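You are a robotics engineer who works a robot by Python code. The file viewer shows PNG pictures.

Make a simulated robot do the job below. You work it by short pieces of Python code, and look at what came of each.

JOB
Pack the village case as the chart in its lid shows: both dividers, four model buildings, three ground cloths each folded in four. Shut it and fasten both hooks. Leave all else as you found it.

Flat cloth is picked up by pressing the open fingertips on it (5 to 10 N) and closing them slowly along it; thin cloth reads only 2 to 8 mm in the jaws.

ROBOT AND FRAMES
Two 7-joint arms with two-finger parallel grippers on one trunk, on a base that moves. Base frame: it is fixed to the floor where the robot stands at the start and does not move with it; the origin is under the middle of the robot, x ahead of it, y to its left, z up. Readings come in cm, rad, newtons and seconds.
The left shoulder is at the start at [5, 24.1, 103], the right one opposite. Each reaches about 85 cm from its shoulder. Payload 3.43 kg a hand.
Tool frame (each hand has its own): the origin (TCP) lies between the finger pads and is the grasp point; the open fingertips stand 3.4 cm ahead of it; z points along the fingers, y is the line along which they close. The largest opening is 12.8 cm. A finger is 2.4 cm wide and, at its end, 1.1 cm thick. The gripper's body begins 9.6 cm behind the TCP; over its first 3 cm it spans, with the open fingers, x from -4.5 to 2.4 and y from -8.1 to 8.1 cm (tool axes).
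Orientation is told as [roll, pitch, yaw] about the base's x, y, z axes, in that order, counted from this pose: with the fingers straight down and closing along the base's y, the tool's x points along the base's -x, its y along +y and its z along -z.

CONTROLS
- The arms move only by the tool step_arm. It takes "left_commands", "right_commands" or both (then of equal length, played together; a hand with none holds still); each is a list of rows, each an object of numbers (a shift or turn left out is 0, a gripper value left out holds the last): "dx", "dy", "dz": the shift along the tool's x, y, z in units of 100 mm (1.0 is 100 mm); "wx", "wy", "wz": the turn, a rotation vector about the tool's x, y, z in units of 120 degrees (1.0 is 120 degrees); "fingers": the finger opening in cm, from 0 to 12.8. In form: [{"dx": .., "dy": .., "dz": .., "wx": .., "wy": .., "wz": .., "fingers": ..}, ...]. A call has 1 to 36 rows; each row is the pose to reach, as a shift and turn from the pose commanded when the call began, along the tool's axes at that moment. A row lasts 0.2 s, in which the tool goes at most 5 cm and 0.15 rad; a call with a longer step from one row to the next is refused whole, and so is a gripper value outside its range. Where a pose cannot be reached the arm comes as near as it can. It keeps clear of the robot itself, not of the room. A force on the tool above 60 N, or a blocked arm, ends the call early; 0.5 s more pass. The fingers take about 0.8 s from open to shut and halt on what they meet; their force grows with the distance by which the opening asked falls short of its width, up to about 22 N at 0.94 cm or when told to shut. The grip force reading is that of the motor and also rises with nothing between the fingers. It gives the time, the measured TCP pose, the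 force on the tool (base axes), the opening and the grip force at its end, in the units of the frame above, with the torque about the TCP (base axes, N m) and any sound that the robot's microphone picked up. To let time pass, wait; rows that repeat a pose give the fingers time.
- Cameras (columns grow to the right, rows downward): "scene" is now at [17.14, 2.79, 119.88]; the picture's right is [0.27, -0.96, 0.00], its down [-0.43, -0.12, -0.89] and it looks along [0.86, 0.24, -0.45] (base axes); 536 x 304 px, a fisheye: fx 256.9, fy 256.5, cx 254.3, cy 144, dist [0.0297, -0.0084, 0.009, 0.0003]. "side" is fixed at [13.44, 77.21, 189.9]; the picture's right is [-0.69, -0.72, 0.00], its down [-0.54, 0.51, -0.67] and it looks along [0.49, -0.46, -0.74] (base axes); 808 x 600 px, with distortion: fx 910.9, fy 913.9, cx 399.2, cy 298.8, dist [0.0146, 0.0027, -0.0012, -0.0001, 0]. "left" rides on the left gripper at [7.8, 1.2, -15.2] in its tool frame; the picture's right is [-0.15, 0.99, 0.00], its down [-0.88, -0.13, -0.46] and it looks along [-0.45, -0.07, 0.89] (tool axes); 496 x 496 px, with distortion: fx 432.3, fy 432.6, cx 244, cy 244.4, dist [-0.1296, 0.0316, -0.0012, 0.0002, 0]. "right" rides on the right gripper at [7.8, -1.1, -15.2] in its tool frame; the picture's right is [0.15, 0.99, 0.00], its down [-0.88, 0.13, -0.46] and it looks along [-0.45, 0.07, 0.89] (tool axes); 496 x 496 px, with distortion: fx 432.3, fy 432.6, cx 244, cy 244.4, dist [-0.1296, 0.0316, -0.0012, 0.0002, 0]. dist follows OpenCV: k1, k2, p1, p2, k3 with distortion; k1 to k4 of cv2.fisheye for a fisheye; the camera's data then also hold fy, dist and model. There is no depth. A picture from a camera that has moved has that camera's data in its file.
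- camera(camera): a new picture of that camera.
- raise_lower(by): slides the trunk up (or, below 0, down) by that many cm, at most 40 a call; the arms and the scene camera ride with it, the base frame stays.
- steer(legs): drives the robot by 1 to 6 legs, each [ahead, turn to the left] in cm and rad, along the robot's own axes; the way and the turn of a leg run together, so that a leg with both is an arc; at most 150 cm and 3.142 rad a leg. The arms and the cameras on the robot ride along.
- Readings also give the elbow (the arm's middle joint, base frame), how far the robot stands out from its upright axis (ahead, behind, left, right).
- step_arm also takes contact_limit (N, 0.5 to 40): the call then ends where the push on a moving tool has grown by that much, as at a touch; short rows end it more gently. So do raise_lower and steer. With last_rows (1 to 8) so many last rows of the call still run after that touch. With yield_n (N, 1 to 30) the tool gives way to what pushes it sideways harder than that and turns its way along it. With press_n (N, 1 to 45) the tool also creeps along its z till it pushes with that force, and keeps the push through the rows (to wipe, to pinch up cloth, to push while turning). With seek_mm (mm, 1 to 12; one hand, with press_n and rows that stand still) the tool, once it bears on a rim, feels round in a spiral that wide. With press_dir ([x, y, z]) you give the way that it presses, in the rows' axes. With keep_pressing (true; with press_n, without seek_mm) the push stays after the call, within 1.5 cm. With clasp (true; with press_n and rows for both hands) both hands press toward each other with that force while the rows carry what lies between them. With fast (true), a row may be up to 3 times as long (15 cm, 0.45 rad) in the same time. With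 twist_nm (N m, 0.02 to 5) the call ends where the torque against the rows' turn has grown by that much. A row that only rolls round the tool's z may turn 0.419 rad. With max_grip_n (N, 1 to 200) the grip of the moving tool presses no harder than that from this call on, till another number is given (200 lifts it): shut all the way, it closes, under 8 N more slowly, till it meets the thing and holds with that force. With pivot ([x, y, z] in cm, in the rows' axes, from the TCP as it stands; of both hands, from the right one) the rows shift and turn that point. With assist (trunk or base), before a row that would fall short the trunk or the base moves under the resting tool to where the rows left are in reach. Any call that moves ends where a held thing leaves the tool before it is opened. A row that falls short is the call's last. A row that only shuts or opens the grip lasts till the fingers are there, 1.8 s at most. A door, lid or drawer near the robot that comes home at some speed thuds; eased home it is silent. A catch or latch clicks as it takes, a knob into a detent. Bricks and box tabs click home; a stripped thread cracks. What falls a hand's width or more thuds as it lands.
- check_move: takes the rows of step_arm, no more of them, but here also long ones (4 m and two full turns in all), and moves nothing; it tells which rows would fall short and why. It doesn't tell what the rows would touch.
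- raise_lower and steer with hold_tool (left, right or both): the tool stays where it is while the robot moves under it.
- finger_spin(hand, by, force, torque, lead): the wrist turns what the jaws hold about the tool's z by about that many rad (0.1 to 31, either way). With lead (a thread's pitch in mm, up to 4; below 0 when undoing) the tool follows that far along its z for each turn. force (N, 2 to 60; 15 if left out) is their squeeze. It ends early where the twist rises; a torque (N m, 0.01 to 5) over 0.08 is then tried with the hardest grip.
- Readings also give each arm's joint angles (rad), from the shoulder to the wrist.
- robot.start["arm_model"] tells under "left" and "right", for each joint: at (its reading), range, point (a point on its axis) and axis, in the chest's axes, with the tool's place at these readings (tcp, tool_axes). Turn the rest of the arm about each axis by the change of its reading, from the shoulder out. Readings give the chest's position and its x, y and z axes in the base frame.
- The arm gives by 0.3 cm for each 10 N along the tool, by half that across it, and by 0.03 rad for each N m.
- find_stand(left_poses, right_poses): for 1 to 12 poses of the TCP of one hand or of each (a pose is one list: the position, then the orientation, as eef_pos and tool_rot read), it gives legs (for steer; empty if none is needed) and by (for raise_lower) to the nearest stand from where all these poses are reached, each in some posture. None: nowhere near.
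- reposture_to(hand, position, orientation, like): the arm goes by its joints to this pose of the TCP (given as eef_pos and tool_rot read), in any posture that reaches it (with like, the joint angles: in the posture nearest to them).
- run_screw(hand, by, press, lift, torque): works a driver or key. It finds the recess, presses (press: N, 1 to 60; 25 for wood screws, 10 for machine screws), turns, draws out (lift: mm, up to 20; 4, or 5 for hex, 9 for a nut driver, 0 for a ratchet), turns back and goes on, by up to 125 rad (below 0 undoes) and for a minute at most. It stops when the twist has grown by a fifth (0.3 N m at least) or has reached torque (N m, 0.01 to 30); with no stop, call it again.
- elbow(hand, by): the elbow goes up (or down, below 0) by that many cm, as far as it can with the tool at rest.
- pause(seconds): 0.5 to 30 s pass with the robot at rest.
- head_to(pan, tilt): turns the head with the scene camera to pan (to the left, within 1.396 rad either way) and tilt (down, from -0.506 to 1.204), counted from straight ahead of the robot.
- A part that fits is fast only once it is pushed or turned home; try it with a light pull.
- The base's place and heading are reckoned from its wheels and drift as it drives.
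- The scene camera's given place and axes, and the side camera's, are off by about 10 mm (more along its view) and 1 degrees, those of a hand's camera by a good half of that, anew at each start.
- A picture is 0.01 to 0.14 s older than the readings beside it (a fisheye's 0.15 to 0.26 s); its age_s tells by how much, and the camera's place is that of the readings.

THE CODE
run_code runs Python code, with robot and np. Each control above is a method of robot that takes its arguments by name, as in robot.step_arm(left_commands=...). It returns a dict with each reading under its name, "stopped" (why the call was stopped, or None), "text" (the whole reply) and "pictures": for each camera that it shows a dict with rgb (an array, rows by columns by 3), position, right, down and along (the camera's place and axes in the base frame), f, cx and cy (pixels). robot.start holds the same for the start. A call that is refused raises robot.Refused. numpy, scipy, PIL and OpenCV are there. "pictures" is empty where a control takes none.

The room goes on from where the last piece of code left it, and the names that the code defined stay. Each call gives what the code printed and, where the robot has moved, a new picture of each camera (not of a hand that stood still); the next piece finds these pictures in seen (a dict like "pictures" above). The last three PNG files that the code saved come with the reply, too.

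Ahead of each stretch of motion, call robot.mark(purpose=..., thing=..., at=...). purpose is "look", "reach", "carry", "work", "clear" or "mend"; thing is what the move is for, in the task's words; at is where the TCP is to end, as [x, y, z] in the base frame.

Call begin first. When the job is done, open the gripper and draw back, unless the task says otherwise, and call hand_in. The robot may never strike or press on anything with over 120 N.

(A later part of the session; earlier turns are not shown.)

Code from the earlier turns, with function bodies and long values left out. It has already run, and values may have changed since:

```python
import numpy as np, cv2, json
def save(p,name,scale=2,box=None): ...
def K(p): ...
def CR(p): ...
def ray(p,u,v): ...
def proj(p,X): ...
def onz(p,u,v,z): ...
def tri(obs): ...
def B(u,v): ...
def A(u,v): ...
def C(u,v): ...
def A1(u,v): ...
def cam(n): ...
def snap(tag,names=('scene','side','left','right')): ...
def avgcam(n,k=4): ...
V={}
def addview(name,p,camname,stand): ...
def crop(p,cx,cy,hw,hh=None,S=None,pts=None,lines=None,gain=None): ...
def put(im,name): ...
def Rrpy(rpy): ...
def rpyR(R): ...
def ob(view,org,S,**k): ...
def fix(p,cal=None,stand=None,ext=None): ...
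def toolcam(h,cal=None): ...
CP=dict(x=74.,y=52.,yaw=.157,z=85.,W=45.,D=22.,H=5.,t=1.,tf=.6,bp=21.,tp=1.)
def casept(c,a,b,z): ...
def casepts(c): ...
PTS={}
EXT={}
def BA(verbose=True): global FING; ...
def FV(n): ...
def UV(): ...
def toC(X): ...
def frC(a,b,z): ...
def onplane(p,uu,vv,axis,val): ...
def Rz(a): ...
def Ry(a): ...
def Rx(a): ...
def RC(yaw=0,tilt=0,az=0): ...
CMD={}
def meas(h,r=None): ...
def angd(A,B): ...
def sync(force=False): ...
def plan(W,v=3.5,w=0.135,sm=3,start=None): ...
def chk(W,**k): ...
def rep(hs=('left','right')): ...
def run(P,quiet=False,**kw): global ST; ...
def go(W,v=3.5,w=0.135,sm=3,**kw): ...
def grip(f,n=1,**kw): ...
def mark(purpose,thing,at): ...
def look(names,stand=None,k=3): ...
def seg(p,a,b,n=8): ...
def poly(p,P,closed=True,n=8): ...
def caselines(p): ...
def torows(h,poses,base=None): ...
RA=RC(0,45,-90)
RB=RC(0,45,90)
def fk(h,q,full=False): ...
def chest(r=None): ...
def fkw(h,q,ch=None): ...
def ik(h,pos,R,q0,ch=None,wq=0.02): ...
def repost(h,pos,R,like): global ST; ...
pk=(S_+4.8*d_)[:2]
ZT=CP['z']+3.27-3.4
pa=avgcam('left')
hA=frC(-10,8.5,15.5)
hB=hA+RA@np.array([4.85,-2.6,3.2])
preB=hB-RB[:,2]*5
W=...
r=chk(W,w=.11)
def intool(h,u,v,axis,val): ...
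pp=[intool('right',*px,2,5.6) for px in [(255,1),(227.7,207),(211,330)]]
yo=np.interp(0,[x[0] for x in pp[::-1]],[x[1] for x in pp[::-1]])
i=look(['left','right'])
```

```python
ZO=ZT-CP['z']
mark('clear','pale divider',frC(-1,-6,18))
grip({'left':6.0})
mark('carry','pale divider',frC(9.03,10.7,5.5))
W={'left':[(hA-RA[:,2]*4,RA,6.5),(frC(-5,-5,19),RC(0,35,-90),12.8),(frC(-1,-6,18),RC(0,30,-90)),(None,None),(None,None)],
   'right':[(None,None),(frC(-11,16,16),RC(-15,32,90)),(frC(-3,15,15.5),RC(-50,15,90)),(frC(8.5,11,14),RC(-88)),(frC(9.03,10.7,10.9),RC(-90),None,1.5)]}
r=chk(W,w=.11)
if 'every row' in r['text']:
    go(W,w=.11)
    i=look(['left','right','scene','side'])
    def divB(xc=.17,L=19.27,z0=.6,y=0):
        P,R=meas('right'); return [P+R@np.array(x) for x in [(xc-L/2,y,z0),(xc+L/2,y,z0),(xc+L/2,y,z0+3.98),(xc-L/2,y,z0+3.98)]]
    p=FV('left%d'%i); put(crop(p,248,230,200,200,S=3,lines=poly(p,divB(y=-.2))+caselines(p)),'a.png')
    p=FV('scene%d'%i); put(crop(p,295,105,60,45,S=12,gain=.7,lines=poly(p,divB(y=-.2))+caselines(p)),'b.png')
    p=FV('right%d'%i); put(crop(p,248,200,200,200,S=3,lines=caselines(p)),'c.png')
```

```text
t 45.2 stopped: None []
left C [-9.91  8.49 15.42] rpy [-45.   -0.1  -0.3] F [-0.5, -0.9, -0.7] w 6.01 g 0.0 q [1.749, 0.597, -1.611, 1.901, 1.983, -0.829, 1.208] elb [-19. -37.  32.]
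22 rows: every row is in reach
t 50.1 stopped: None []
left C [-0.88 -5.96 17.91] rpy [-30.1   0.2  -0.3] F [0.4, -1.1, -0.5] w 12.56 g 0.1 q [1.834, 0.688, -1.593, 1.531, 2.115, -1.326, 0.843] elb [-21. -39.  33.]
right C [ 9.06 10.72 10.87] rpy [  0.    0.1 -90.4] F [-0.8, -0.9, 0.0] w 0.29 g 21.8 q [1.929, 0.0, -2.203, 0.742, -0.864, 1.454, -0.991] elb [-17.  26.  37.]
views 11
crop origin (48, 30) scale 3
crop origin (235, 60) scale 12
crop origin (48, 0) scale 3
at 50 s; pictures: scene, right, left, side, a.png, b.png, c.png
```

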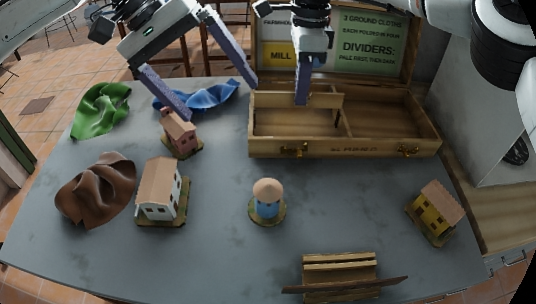

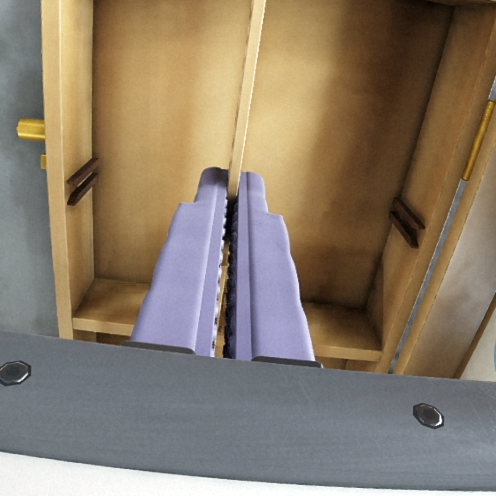

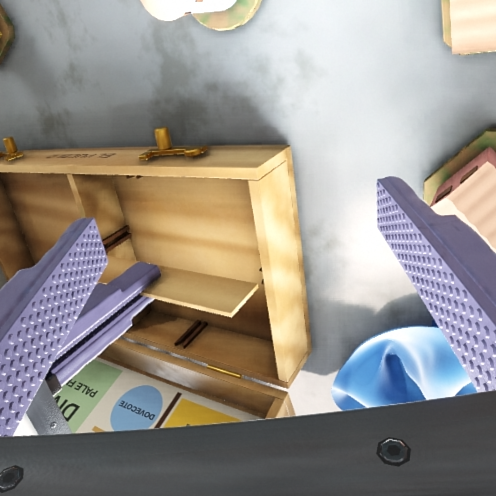

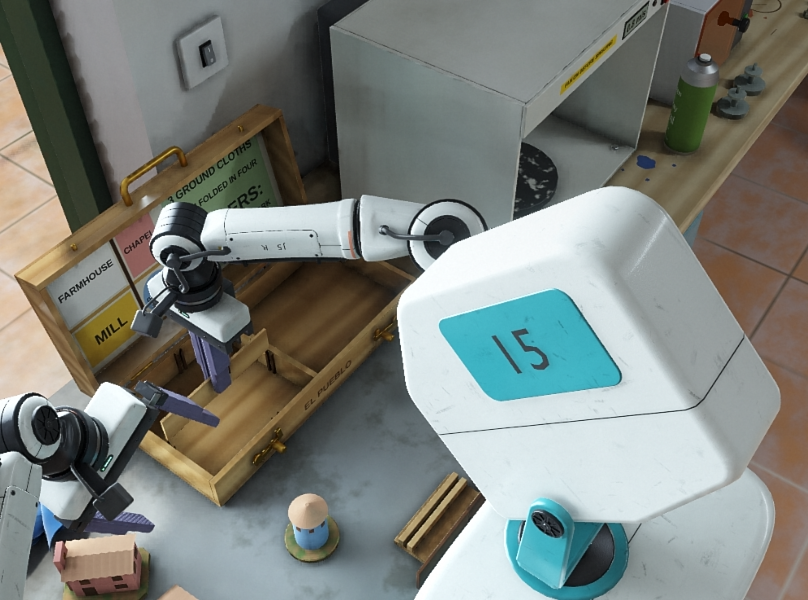

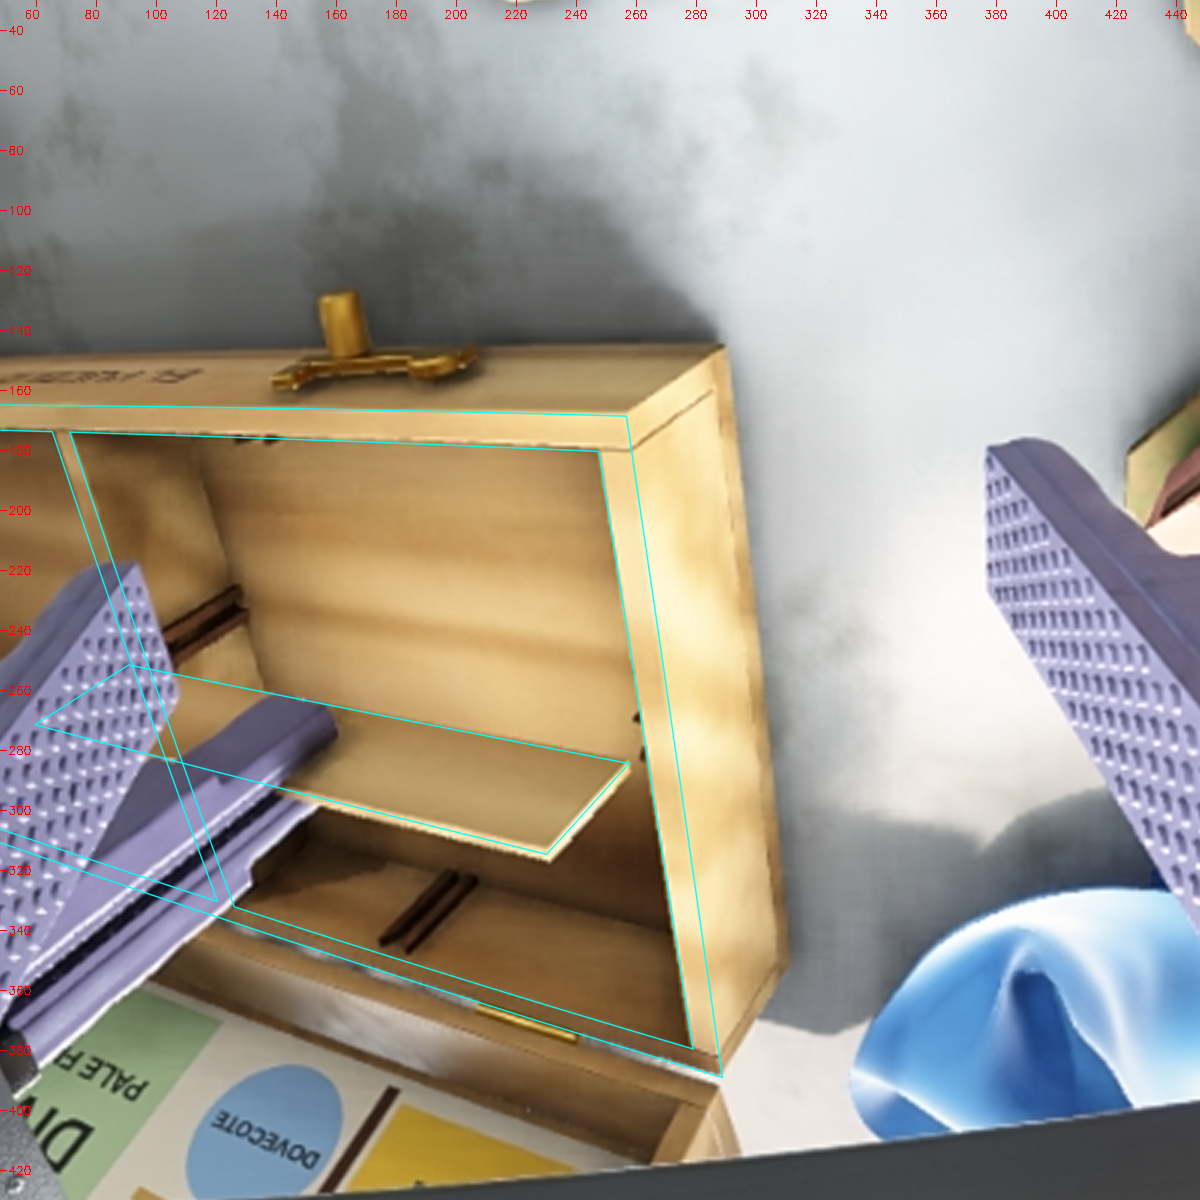

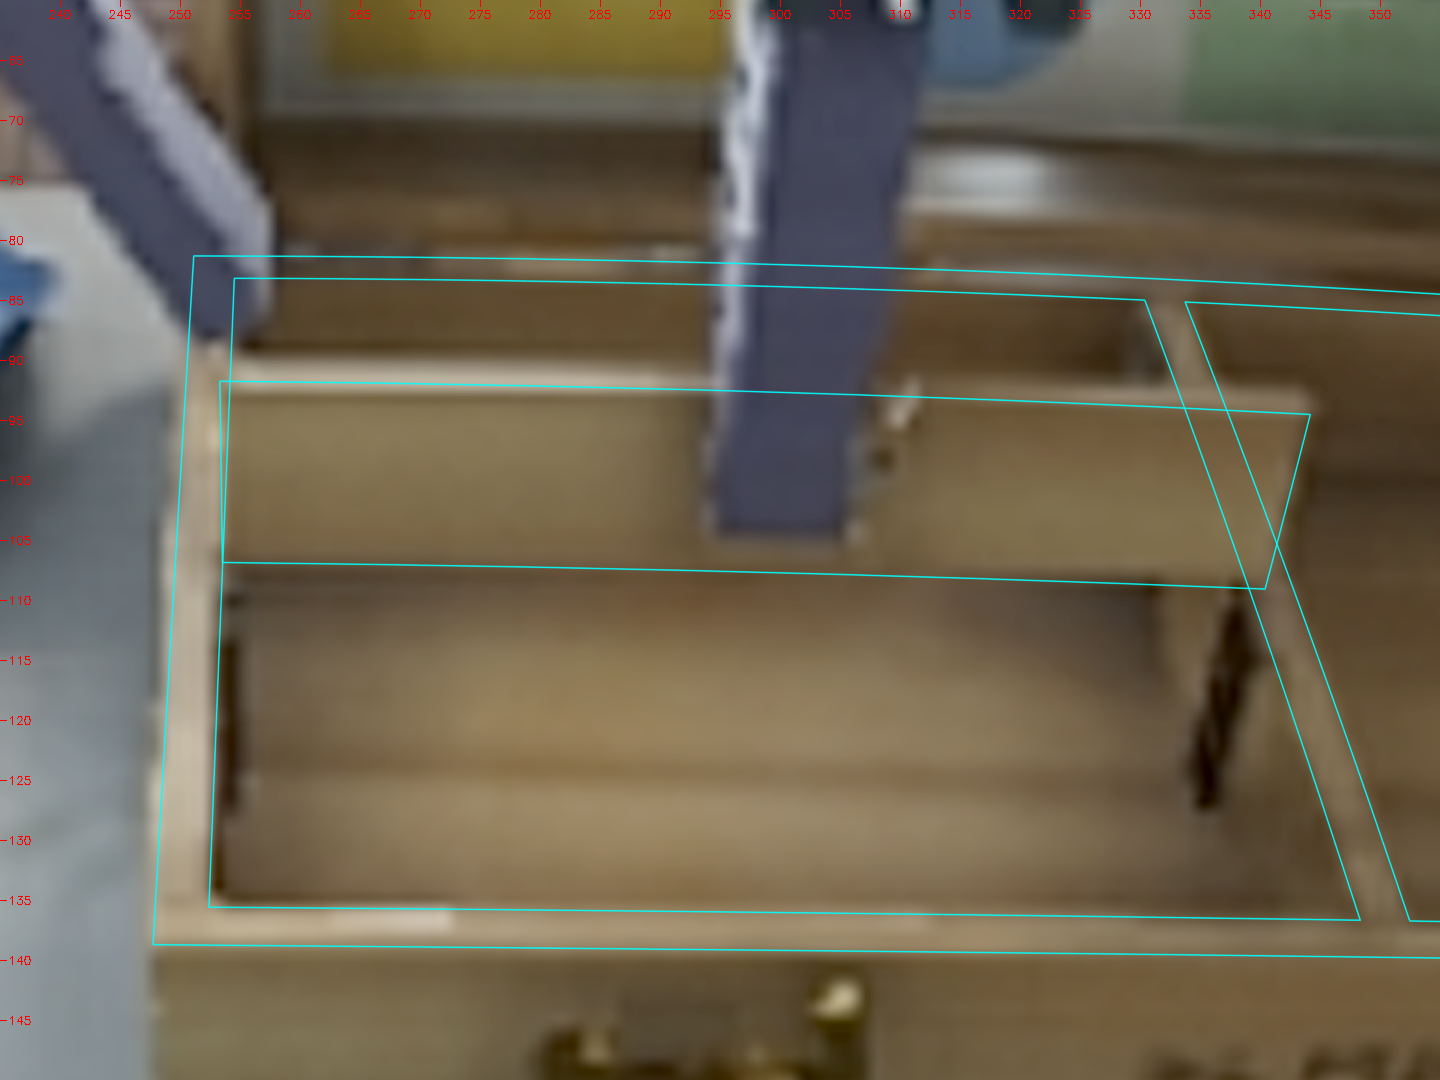

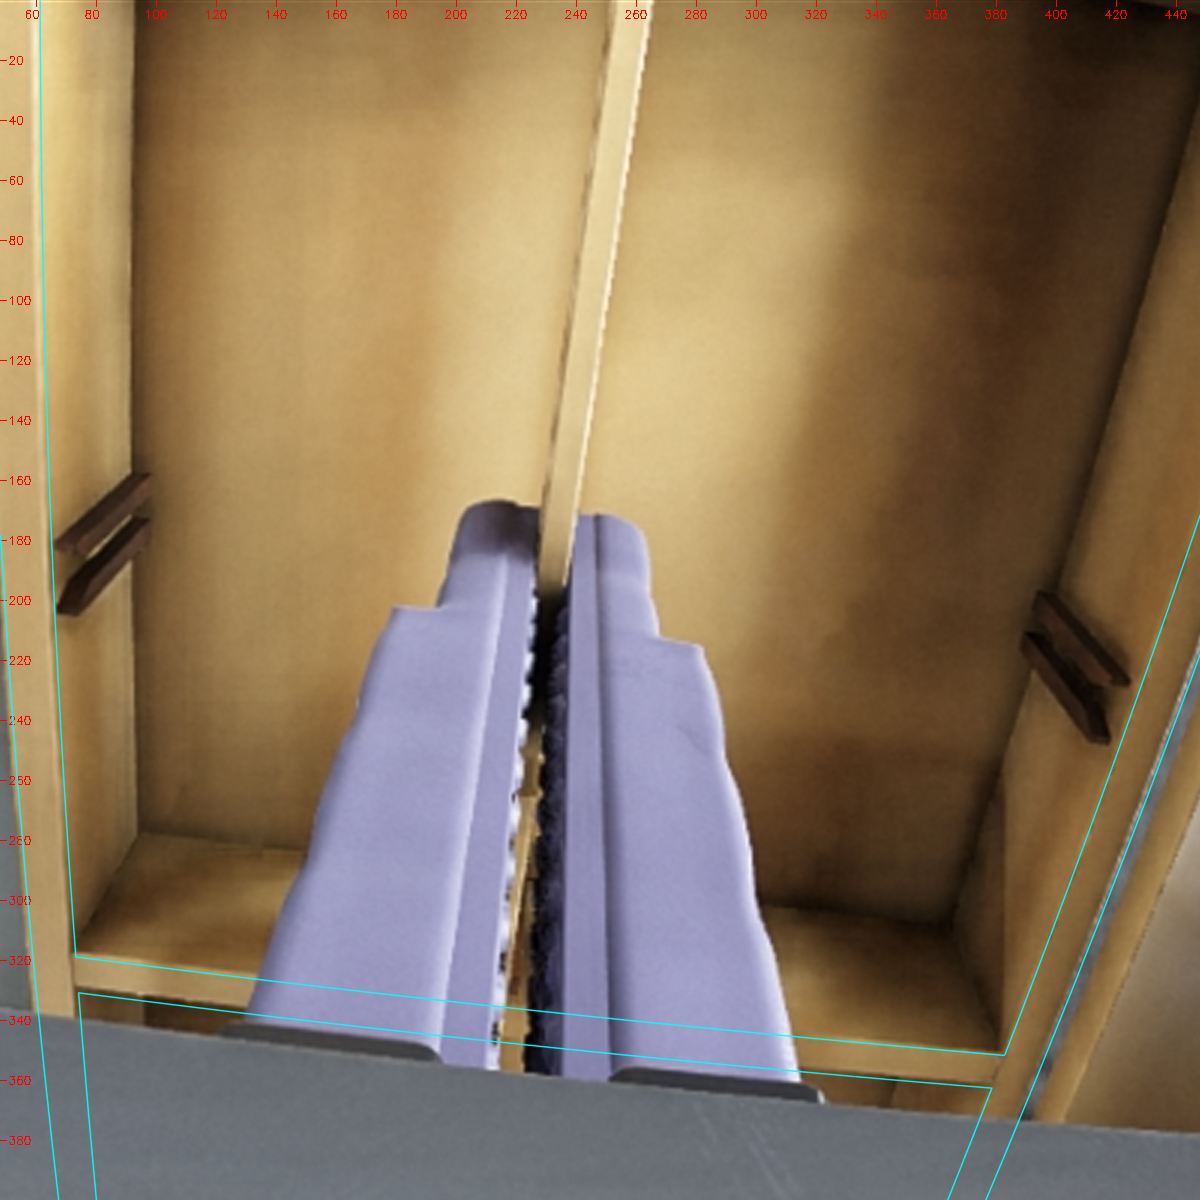

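```python
ob('right11',(48,0),3,PFL=(75,956),PFR=(77,991),PBL=(1002,1054),PBLf=(950,924))
ob('left11',(48,30),3,FLT=(627,416),FLB=(724,345),FLTi=(598,451),BLTi=(693,1046),BLT=(722,1076),BLB=(788,965),PFL=(72,433),PFR=(53,432),hLr=(478,1007),hLl=(577,1040),knobL=(338,296))
sol=BA()
V['side11']['stand']=1; EXT['side11']=EXT['side1']
def zoom(view,X,hw=20,S=14,lines=None,gain=None):
    p=FV(view); c=proj(p,X)[0]; return crop(p,c[0],c[1],hw,S=S,lines=lines,gain=gain)
d=divB(y=-.2)
put(np.hstack([zoom('left11',(d[1]+d[2])/2,30,10),zoom('side11',(d[1]+d[2])/2,20,15),zoom('side11',(d[0]+d[3])/2,20,15,gain=.7)]),'a.png')
for v in ('left11','side11'): print(v,proj(FV(v),divB(y=-.2)).round(1),proj(FV(v),divB(y=.2)).round(1))
print([toC(x).round(2) for x in divB()])
```

```text
rms 0.3834416401604483
big [('left6', 'FLB', array([-0.2,  2.3])), ('left6', 'fRa', array([ 1.6, -0.1])), ('right6', 'knobR', array([-0.5,  1.9])), ('scene1', 'knobL', array([-0.3,  1.3])), ('scene1', 'mRd', array([1.3, 0.8])), ('scene1', 'tableFR', array([-0.5, -1.5])), ('scene2', 'knobL', array([-0. ,  1.3])), ('scene2', 'apex', array([-1.3, -1.3])), ('side1', 'pBRn', array([-0.2,  1.5]))]
scene [-0.6  -1.66 -0.79] [-0.61 -0.16 -0.1 ]
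side [0.81 0.17 1.06] [-0.38  0.26 -1.47]
left [-0.24 -0.42  0.08] [ 0.6  -0.62  0.59]
right [-0.18  0.13  0.4 ] [0.51 0.57 0.91]
{0: array([-0.011 ,  0.0888, -0.0046]), 1: array([0., 0., 0.])} [1.17 0.09 3.3 ]
{'x': 73.227, 'y': 53.009, 'yaw': 0.157, 'z': 86.177, 'W': 44.035, 'D': 20.598, 'H': 5.406, 't': 0.883, 'tf': 0.863, 'bp': 20.26, 'tp': 0.903}
crop origin (214, 268) scale 10
crop origin (145, 411) scale 15
crop origin (248, 319) scale 15
left11 [[ 60.1 271.3]
 [230.1 314.2]
 [257.5 284.1]
 [ 91.1 251.5]] [[ 61.5 274.9]
 [231.1 318.7]
 [258.2 288.5]
 [ 92.3 254.9]]
side11 [[266.3 329.2]
 [162.2 422.1]
 [168.3 440.1]
 [269.6 347.9]] [[264.1 327.9]
 [160.  420.5]
 [166.2 438.6]
 [267.5 346.6]]
[array([ 9.01, 20.18, 10.17]), array([ 9.14,  0.91, 10.21]), array([9.14, 0.9 , 6.23]), array([ 9.01, 20.17,  6.19])]
at 50 s; pictures: a.png
```

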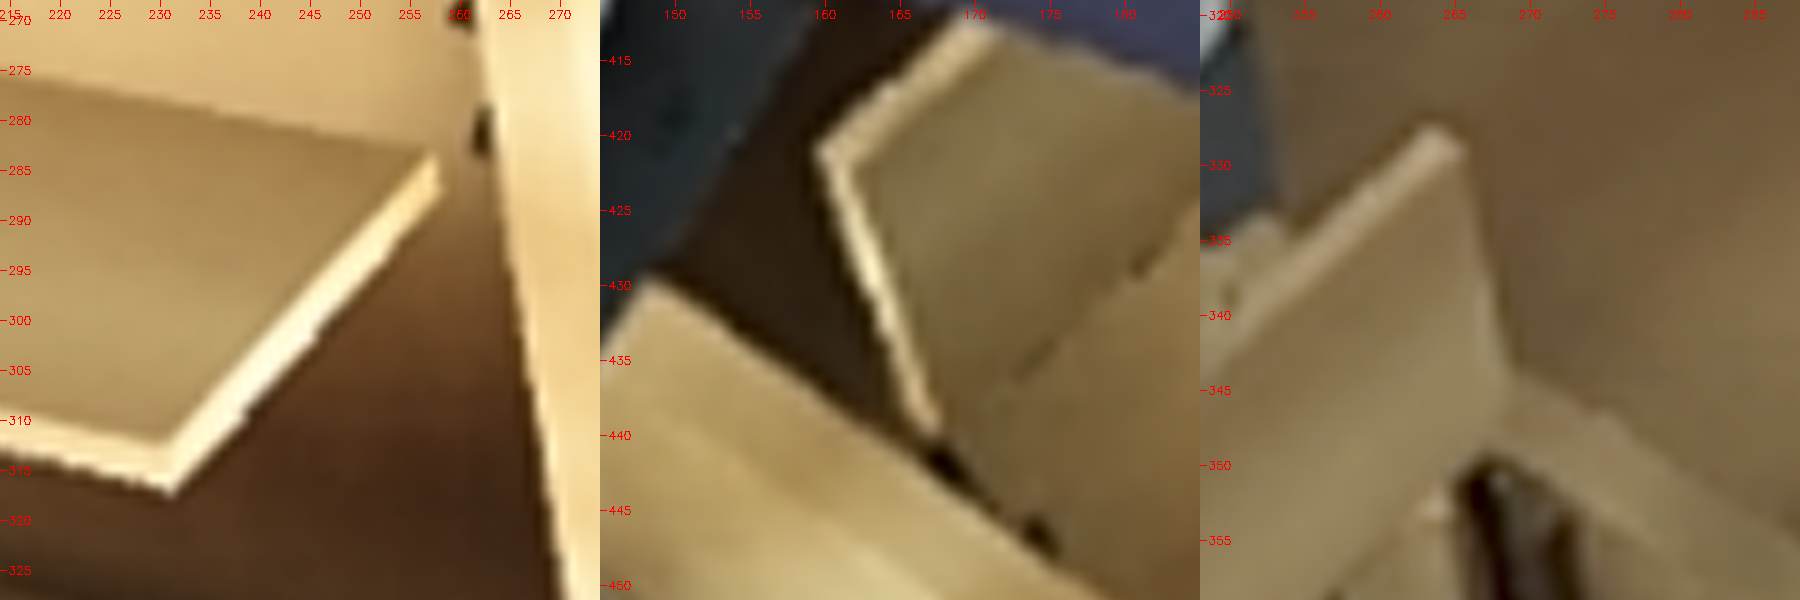

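```python
p0=CMD['right'][0]; u_,v_=UV(); R0=CMD['right'][1]
mark('work','pale divider',frC(9.03,10.78,5.45))
zs=list(np.arange(.3,1.5,.2))+list(np.arange(1.7,5.0,.4))+[5.1,5.25,5.4,5.55,5.7]
run({'right':[(p0+v_*.06-[0,0,z],R0,None) for z in zs]},contact_limit=6)
i=look(['left','right','scene','side'])
```

```text
t 54.7 stopped: stopped in row 20 (right hand): the force on the tool changed by as much as was asked; the commanded pose now lies on the row's line, as far along as the tool got []
right C [ 9.06 10.8   5.5 ] rpy [ -0.1   0.2 -90.2] F [-5.0, -1.0, 0.9] w 0.29 g 21.7 q [1.829, 0.03, -2.154, 0.789, -0.969, 1.375, -0.956] elb [-16.  27.  34.]
views 12
at 55 s; pictures: scene, right, side
```

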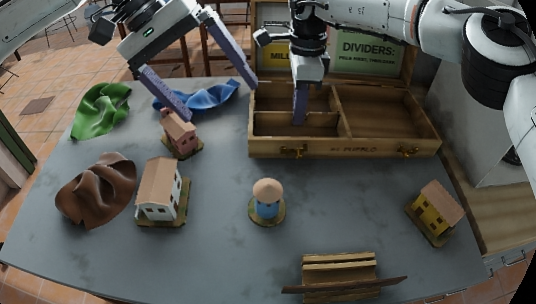

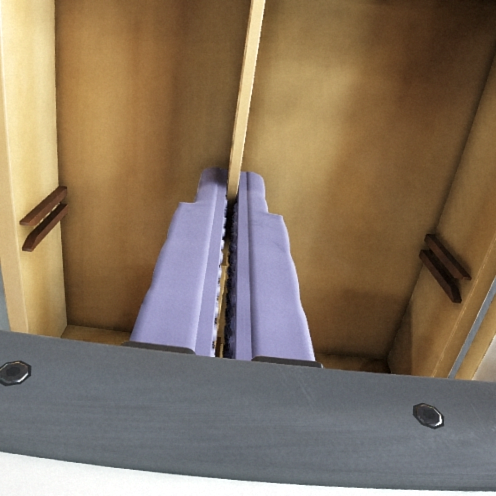

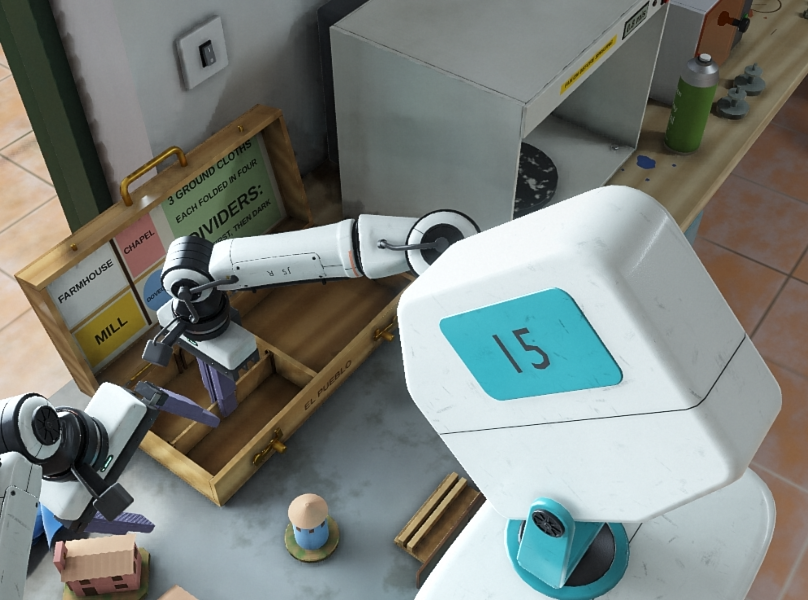

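```python
p=FV('right3')
print([onplane(p,*px,2,4.72).round(2) for px in [(154,5),(150,100),(145.5,170)]])
for k in 'dTRn dTRf dTLn dTLf dN dBRn dBLn'.split(): print(k,toC(PTS[k]).round(2))
def tcp_from_tip(tip,R): return tip-3.4*R[:,2]
for yaw in (-90,90):
  for tilt in (0,10,18):
    Rg=RC(yaw,tilt,90); Rf=RC(yaw-90,tilt,0)
    g=tcp_from_tip(frC(-27.35,14.0,2.6),Rg); f=tcp_from_tip(frC(11.45,12.55,2.7),Rf)
    print(yaw,tilt,end=' ')
    chk({'right':[(frC(9,10.8,13),None),(g+[0,0,6],Rg),(g,Rg),(g+[0,0,7],Rg),(f+[0,0,7],Rf),(f,Rf)]} if yaw<0 else {'right':[(frC(9,10.8,13),None),(frC(-10,12,14),RC(0)),(g+[0,0,6],Rg),(g,Rg),(g+[0,0,7],Rg),(f+[0,0,7],Rf),(f,Rf)]})
```

```text
[array([-27.28,   7.62,   4.72]), array([-27.22,  11.94,   4.72]), array([-27.29,  15.56,   4.72])]
dTRn [-27.6   24.57   4.42]
dTRf [-27.34  24.55   4.63]
dTLn [-27.36   5.82   4.39]
dTLf [-27.03   5.83   4.33]
dN [-27.64  16.41   2.71]
dBRn [-27.67  24.53   0.73]
dBLn [-27.46   5.82   0.64]
-90 0 32 rows: every row is in reach
-90 10 32 rows: right hand would fall short: row 14, 15, 16 (row 14: joint 4 at its end (1 is at the shoulder); short by 0.5 cm and 0.0 rad; another posture of the arm reaches the last pose; with assist the robot looks for a place from which the rows are in reach)
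-90 18 32 rows: right hand would fall short: row 14, 15, 16, 17 (row 14: joint 4 at its end (1 is at the shoulder); short by 1.9 cm and 0.017 rad; another posture of the arm reaches the last pose; with assist the robot looks for a place from which the rows are in reach)
90 0 45 rows: every row is in reach
90 10 45 rows: right hand would fall short: row 22, 23 (row 22: joint 4, 7 at its end (1 is at the shoulder); short by 1.1 cm and 0.035 rad; another posture of the arm reaches the last pose; with assist the robot looks for a place from which the rows are in reach)
90 18 45 rows: right hand would fall short: row 21, 22, 23, 24 (row 21: joint 4, 7 at its end (1 is at the shoulder); short by 1.1 cm and 0.087 rad; another posture of the arm reaches the last pose; with assist the robot looks for a place from which the rows are in reach)
at 55 s; pictures: scene, side
```

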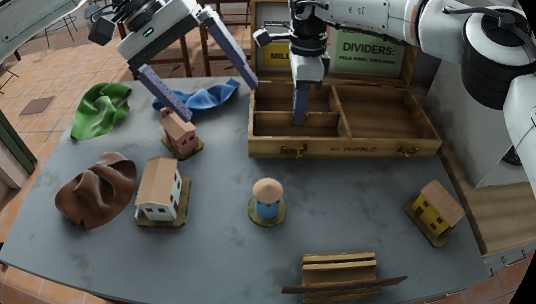

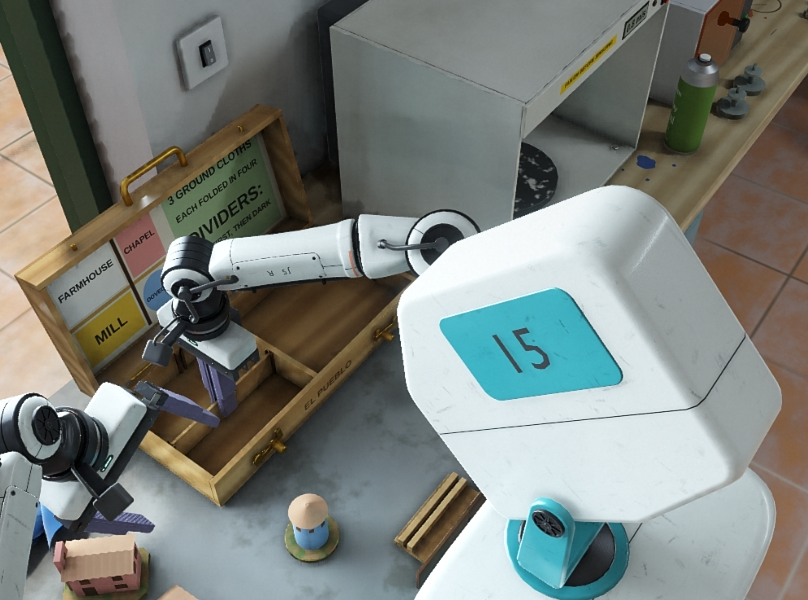

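```python
print('rail',toC(tri([(FV('right6'),44+1211/3,153/3),(FV('left6'),1022/3,287/3)])[0]),toC(tri([(FV('right6'),44+1218/3,77/3),(FV('left6'),1088/3,234/3)])[0]))
mark('clear','pale divider',frC(9,10.8,12))
grip({'right':2.4})
mark('reach','dark divider',frC(-27.3,14.55,5.9))
go({'right':[(frC(9,10.8,12),None,2.4,2.5),(frC(-3,14,15),RC(-20)),(frC(-17,15,15),RC(60)),(frC(-27.2,14.55,11),RC(89.5))]},w=.145)
i=look(['right','scene','side','left'])
p=FV('right%d'%i)
L=poly(p,[PTS[k] for k in ('dTRn','dTRf','dTLf','dTLn')])
put(crop(p,248,200,120,200,S=4,lines=L,pts=proj(p,[PTS[k] for k in('dBRn','dBLn','dN')])),'a.png')
put(crop(V['left%d'%i],190,270,130,120,S=5),'b.png')
```

```text
rail [-21.81071402   9.26846119   1.87251521] [-23.81846801   9.22459836   1.71251521]
t 56.0 stopped: None []
right C [ 9.06 10.84  5.51] rpy [  0.    0.2 -90.2] F [-0.9, -0.4, 0.3] w 2.41 g 0.1 q [1.833, 0.033, -2.155, 0.798, -0.97, 1.372, -0.951] elb [-16.  27.  34.]
t 61.8 stopped: None []
right C [-27.2   14.49  10.91] rpy [-0.3  0.  89.6] F [0.2, 0.4, 1.6] w 2.41 g 0.0 q [2.072, 0.628, -1.682, 2.464, -1.171, 1.382, -2.939] elb [-23.  44.  39.]
views 13
crop origin (128, 0) scale 4
crop origin (60, 150) scale 5
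at 62 s; pictures: scene, right, side, a.png, b.png
```

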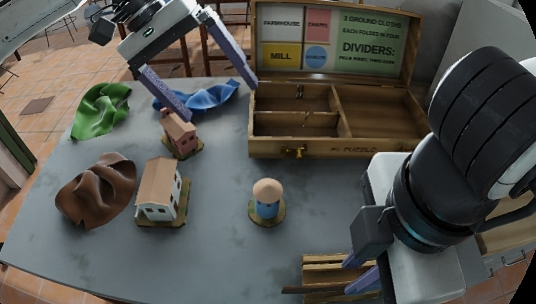

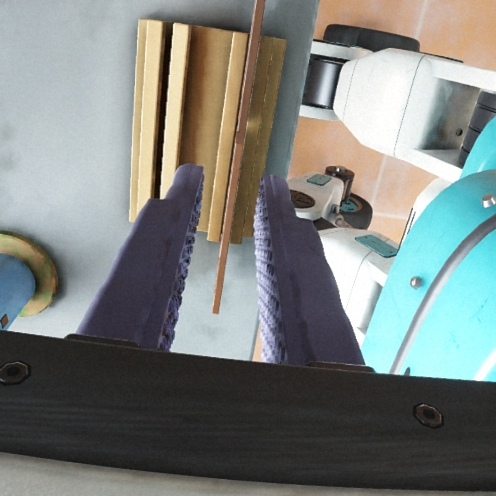

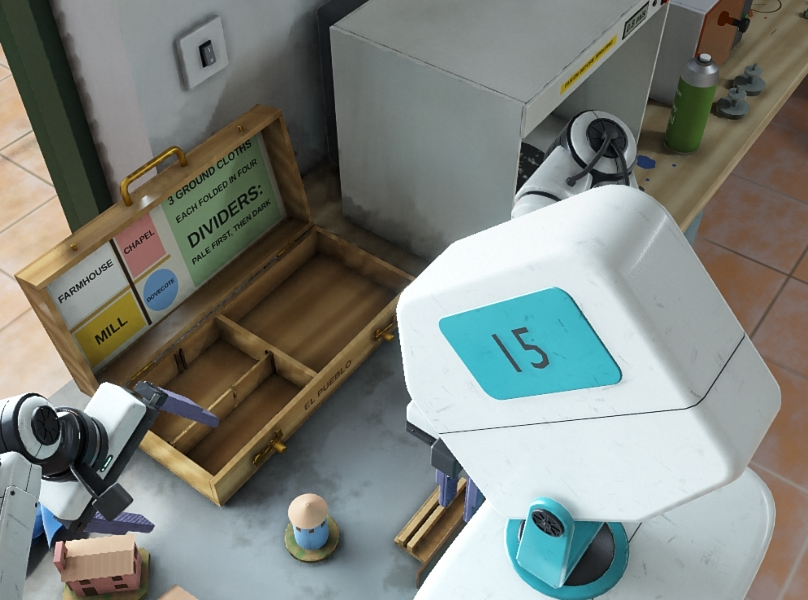

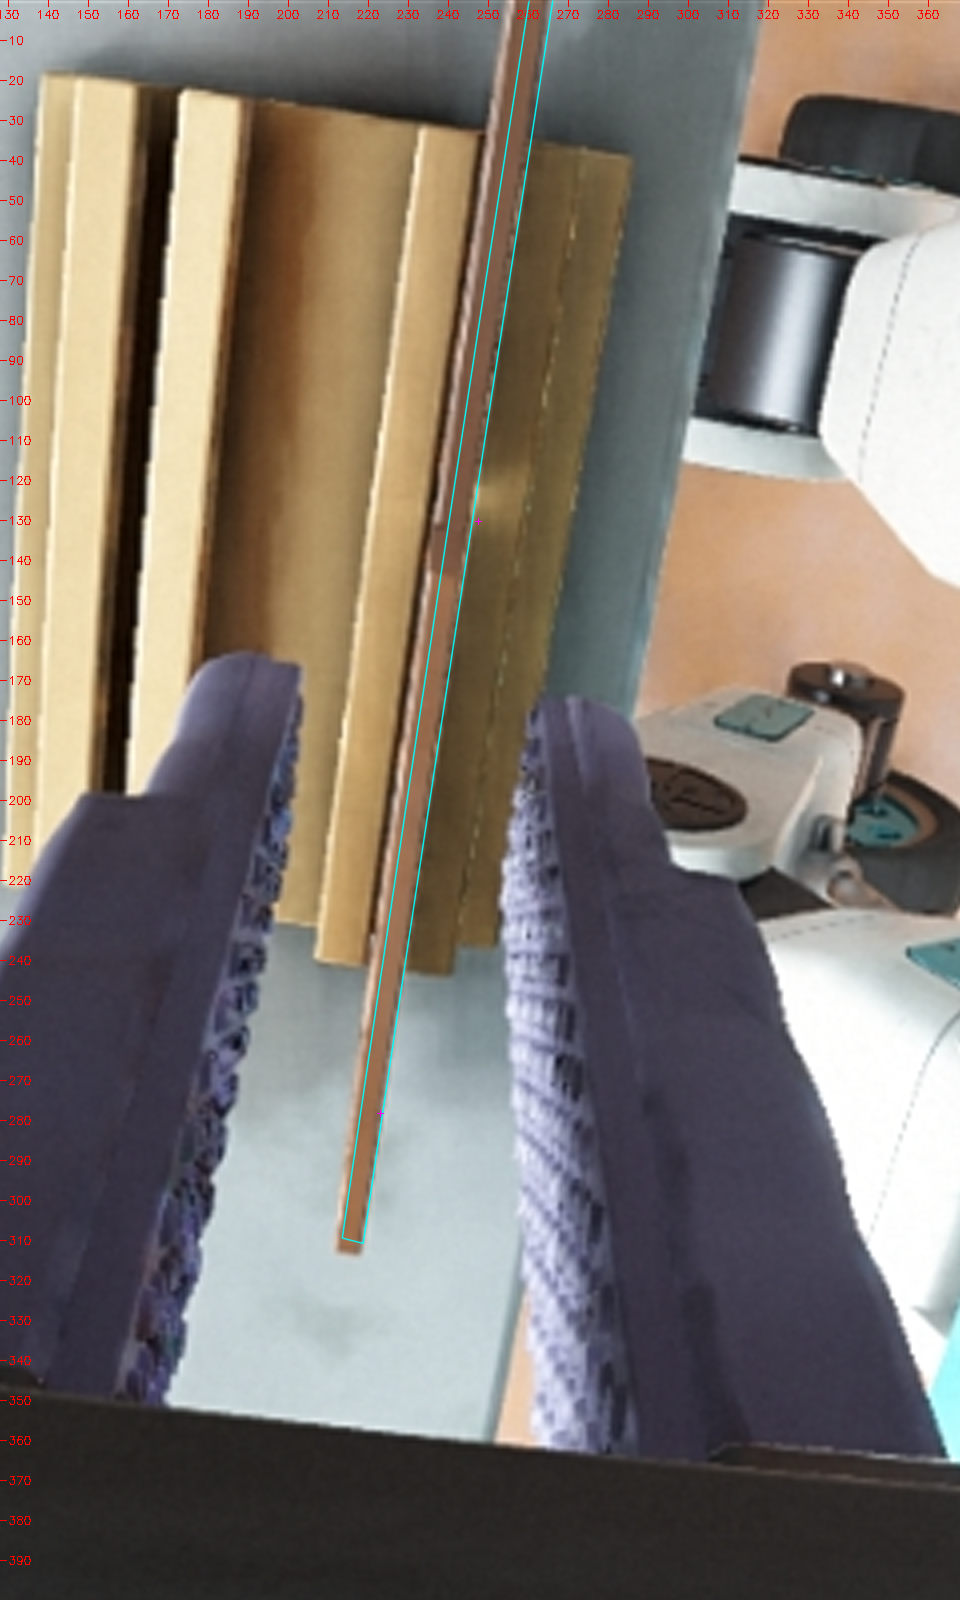

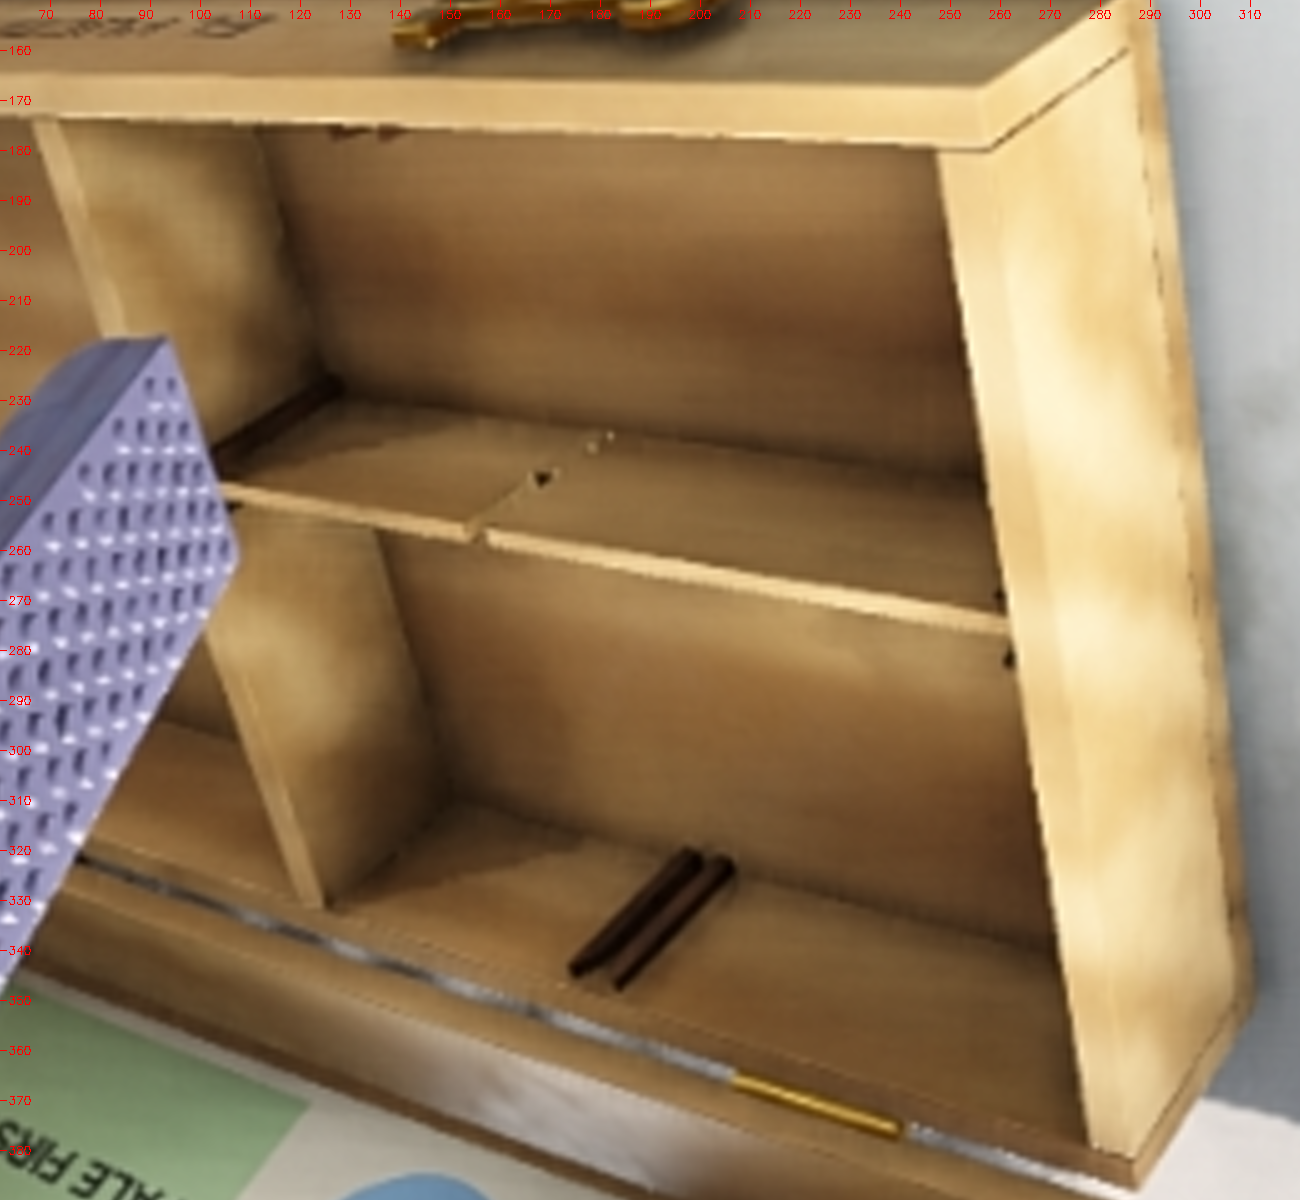

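```python
p=FV('right13')
cl=np.array([onplane(p,*px,2,4.55) for px in [(260.7,0),(239.3,143),(215.3,313.3)]]); print(cl.round(2))
print('notch',onplane(p,241,131.5,2,4.55).round(2),onplane(p,239.3,143.3,2,4.55).round(2))
for z in (-15,-10,-5,0,5,10): print(z,onplane(p,365,345,2,z).round(1),onplane(p,400,235,2,z).round(1),onplane(p,465,178,2,z).round(1))
k=np.polyfit(cl[:,1],cl[:,0],1); ag=np.polyval(k,14.5); yg=90+np.degrees(np.arctan(k[0])); print(ag,yg)
g=frC(ag,14.5,2.3+3.4)
W={'right':[(g+[0,0,3],RC(yg),2.4),(g,RC(yg),2.4,1.5)]}
r=chk(W)
if 'every row' in r['text']:
    mark('reach','dark divider',g)
    go(W,v=2.5)
    grip({'right':0})
    pa=avgcam('right'); GP=meas('right')
    mark('carry','dark divider',frC(11,12.55,5.9))
    go({'right':[(g+[0,0,3.0],None)]},v=1.2)
    i=look(['right','scene'])
    put(np.hstack([crop(pa,240,180,60,180,S=4,gain=.7),crop(V['right%d'%i],240,180,60,180,S=4,gain=.7)]),'a.png')
```

```text
[[-27.34  22.64   4.55]
 [-27.25  16.12   4.55]
 [-27.17   5.72   4.55]]
notch [-27.26  16.69   4.55] [-27.26  16.1    4.55]
-15 [-46.2 -11.1 -15. ] [-45.9   4.  -15. ] [-50.8  11.2 -15. ]
-10 [-43.8  -7.1 -10. ] [-43.6   6.1 -10. ] [-47.9  12.4 -10. ]
-5 [-41.4  -3.1  -5. ] [-41.2   8.2  -5. ] [-44.9  13.7  -5. ]
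0 [-39.    0.8  -0. ] [-38.9  10.4   0. ] [-42.   14.9   0. ]
5 [-36.7   4.8   5. ] [-36.5  12.5   5. ] [-39.   16.2   5. ]
10 [-34.3   8.8  10. ] [-34.2  14.6  10. ] [-36.1  17.4  10. ]
-27.250142516690982 89.44383677240172
5 rows: every row is in reach
t 63.1 stopped: None []
right C [-27.25  14.48   5.63] rpy [-0.1  0.1 89.5] F [1.1, 0.8, -0.5] w 2.41 g 0.1 q [1.965, 0.59, -1.817, 2.503, -1.388, 1.302, -2.866] elb [-22.  43.  37.]
t 63.9 stopped: None []
right C [-27.15  14.49   5.62] rpy [-0.1  0.1 89.5] F [0.8, 0.6, -1.0] w 0.29 g 21.6 q [1.965, 0.592, -1.817, 2.499, -1.389, 1.304, -2.869] elb [-22.  43.  37.]
t 65.2 stopped: None []
right C [-27.2   14.45   8.66] rpy [-0.2  0.1 89.5] F [-0.9, -0.9, -0.7] w 0.29 g 22.2 q [2.019, 0.613, -1.731, 2.484, -1.264, 1.353, -2.906] elb [-22.  44.  38.]
views 14
crop origin (180, 0) scale 4
crop origin (180, 0) scale 4
at 65 s; pictures: scene, right, side, a.png
```

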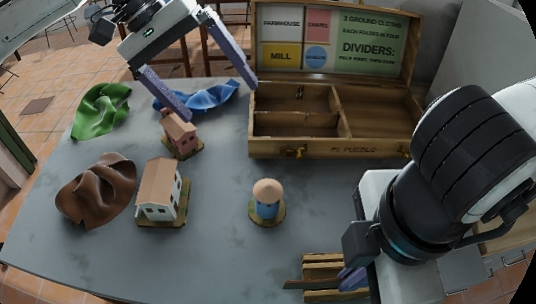

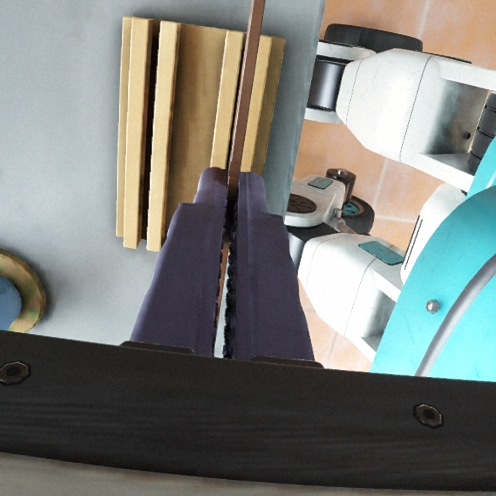

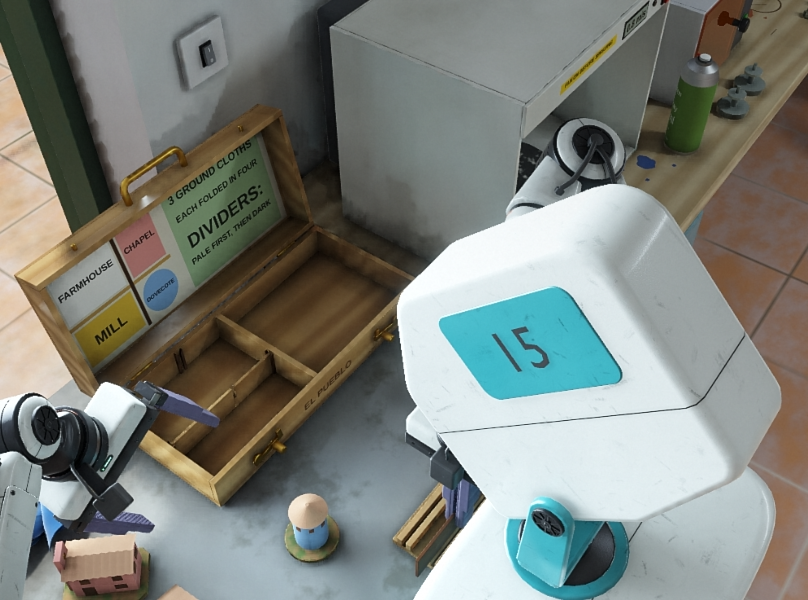

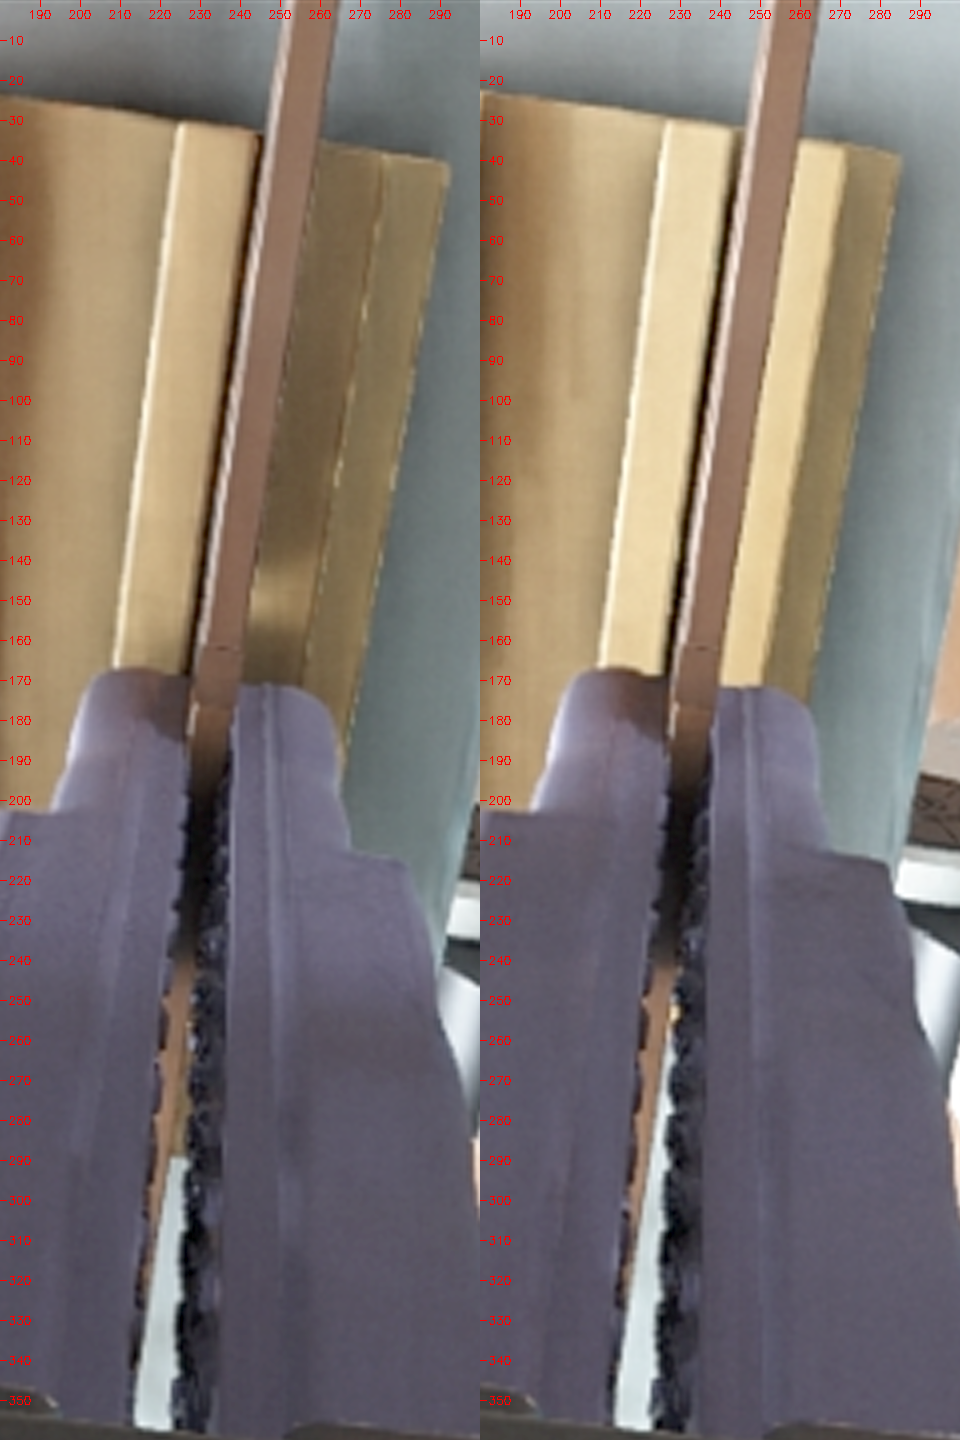

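```python
print(intool('right',233.5,169.2,2,1.07))
mark('carry','dark divider',frC(10.96,12.55,5.9))
W={'right':[(frC(-26,14.6,12.5),RC(88),None,2.5),(frC(-16,16,15),RC(62)),(frC(-2,15,15),RC(20)),(frC(9.5,12.7,13.3),RC(1)),(frC(10.96,12.55,11.2),RC(0),None,1.5)]}
r=chk(W,v=3,w=.11)
if 'every row' in r['text']:
    go(W,v=3,w=.11)
    i=look(['left','right','scene','side'])
    EXT['side%d'%i]=EXT['side1']
    d=divB(.66,18.75,1.07,.2)
    p=FV('left%d'%i); put(crop(p,170,270,130,130,S=5,lines=poly(p,d)+caselines(p)),'a.png')
    p=FV('right%d'%i); put(crop(p,248,200,200,200,S=3,lines=caselines(p)+[seg(p,frC(1,12.55,5.4),frC(19.6,12.55,5.4)),seg(p,frC(9.05,1,4.85),frC(9.05,20,4.85))]),'b.png')
    put(np.hstack([zoom('side%d'%i,(d[1]+d[2])/2,22,15,gain=.7),zoom('side%d'%i,(d[0]+d[3])/2,22,15,gain=.7)]),'c.png')
    for v in ('left%d'%i,'side%d'%i): print(v,proj(FV(v),d).round(1))
    print([toC(x).round(2) for x in divB(.66,18.75,1.07)])
```

```text
[ 1.91380727 -0.0548623   1.07      ]
21 rows: every row is in reach
t 69.7 stopped: None []
right C [11.02 12.58 11.11] rpy [0.1 0.1 0.3] F [1.1, 0.0, 1.5] w 0.29 g 22.1 q [1.805, 0.005, -1.925, 0.562, -1.148, 1.588, -2.637] elb [-16.  26.  33.]
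views 15
crop origin (40, 140) scale 5
crop origin (48, 0) scale 3
crop origin (251, 381) scale 15
crop origin (150, 317) scale 15
left15 [[151.  379.2]
 [ 87.6 198.3]
 [123.8 179.6]
 [176.  353.2]]
side15 [[169.  329.4]
 [270.9 393.3]
 [274.3 411.6]
 [174.6 348. ]]
[array([19.74, 12.53, 10.03]), array([ 0.99, 12.63, 10.06]), array([ 0.98, 12.63,  6.08]), array([19.73, 12.53,  6.05])]
at 70 s; pictures: scene, right, side, a.png, b.png, c.png
```

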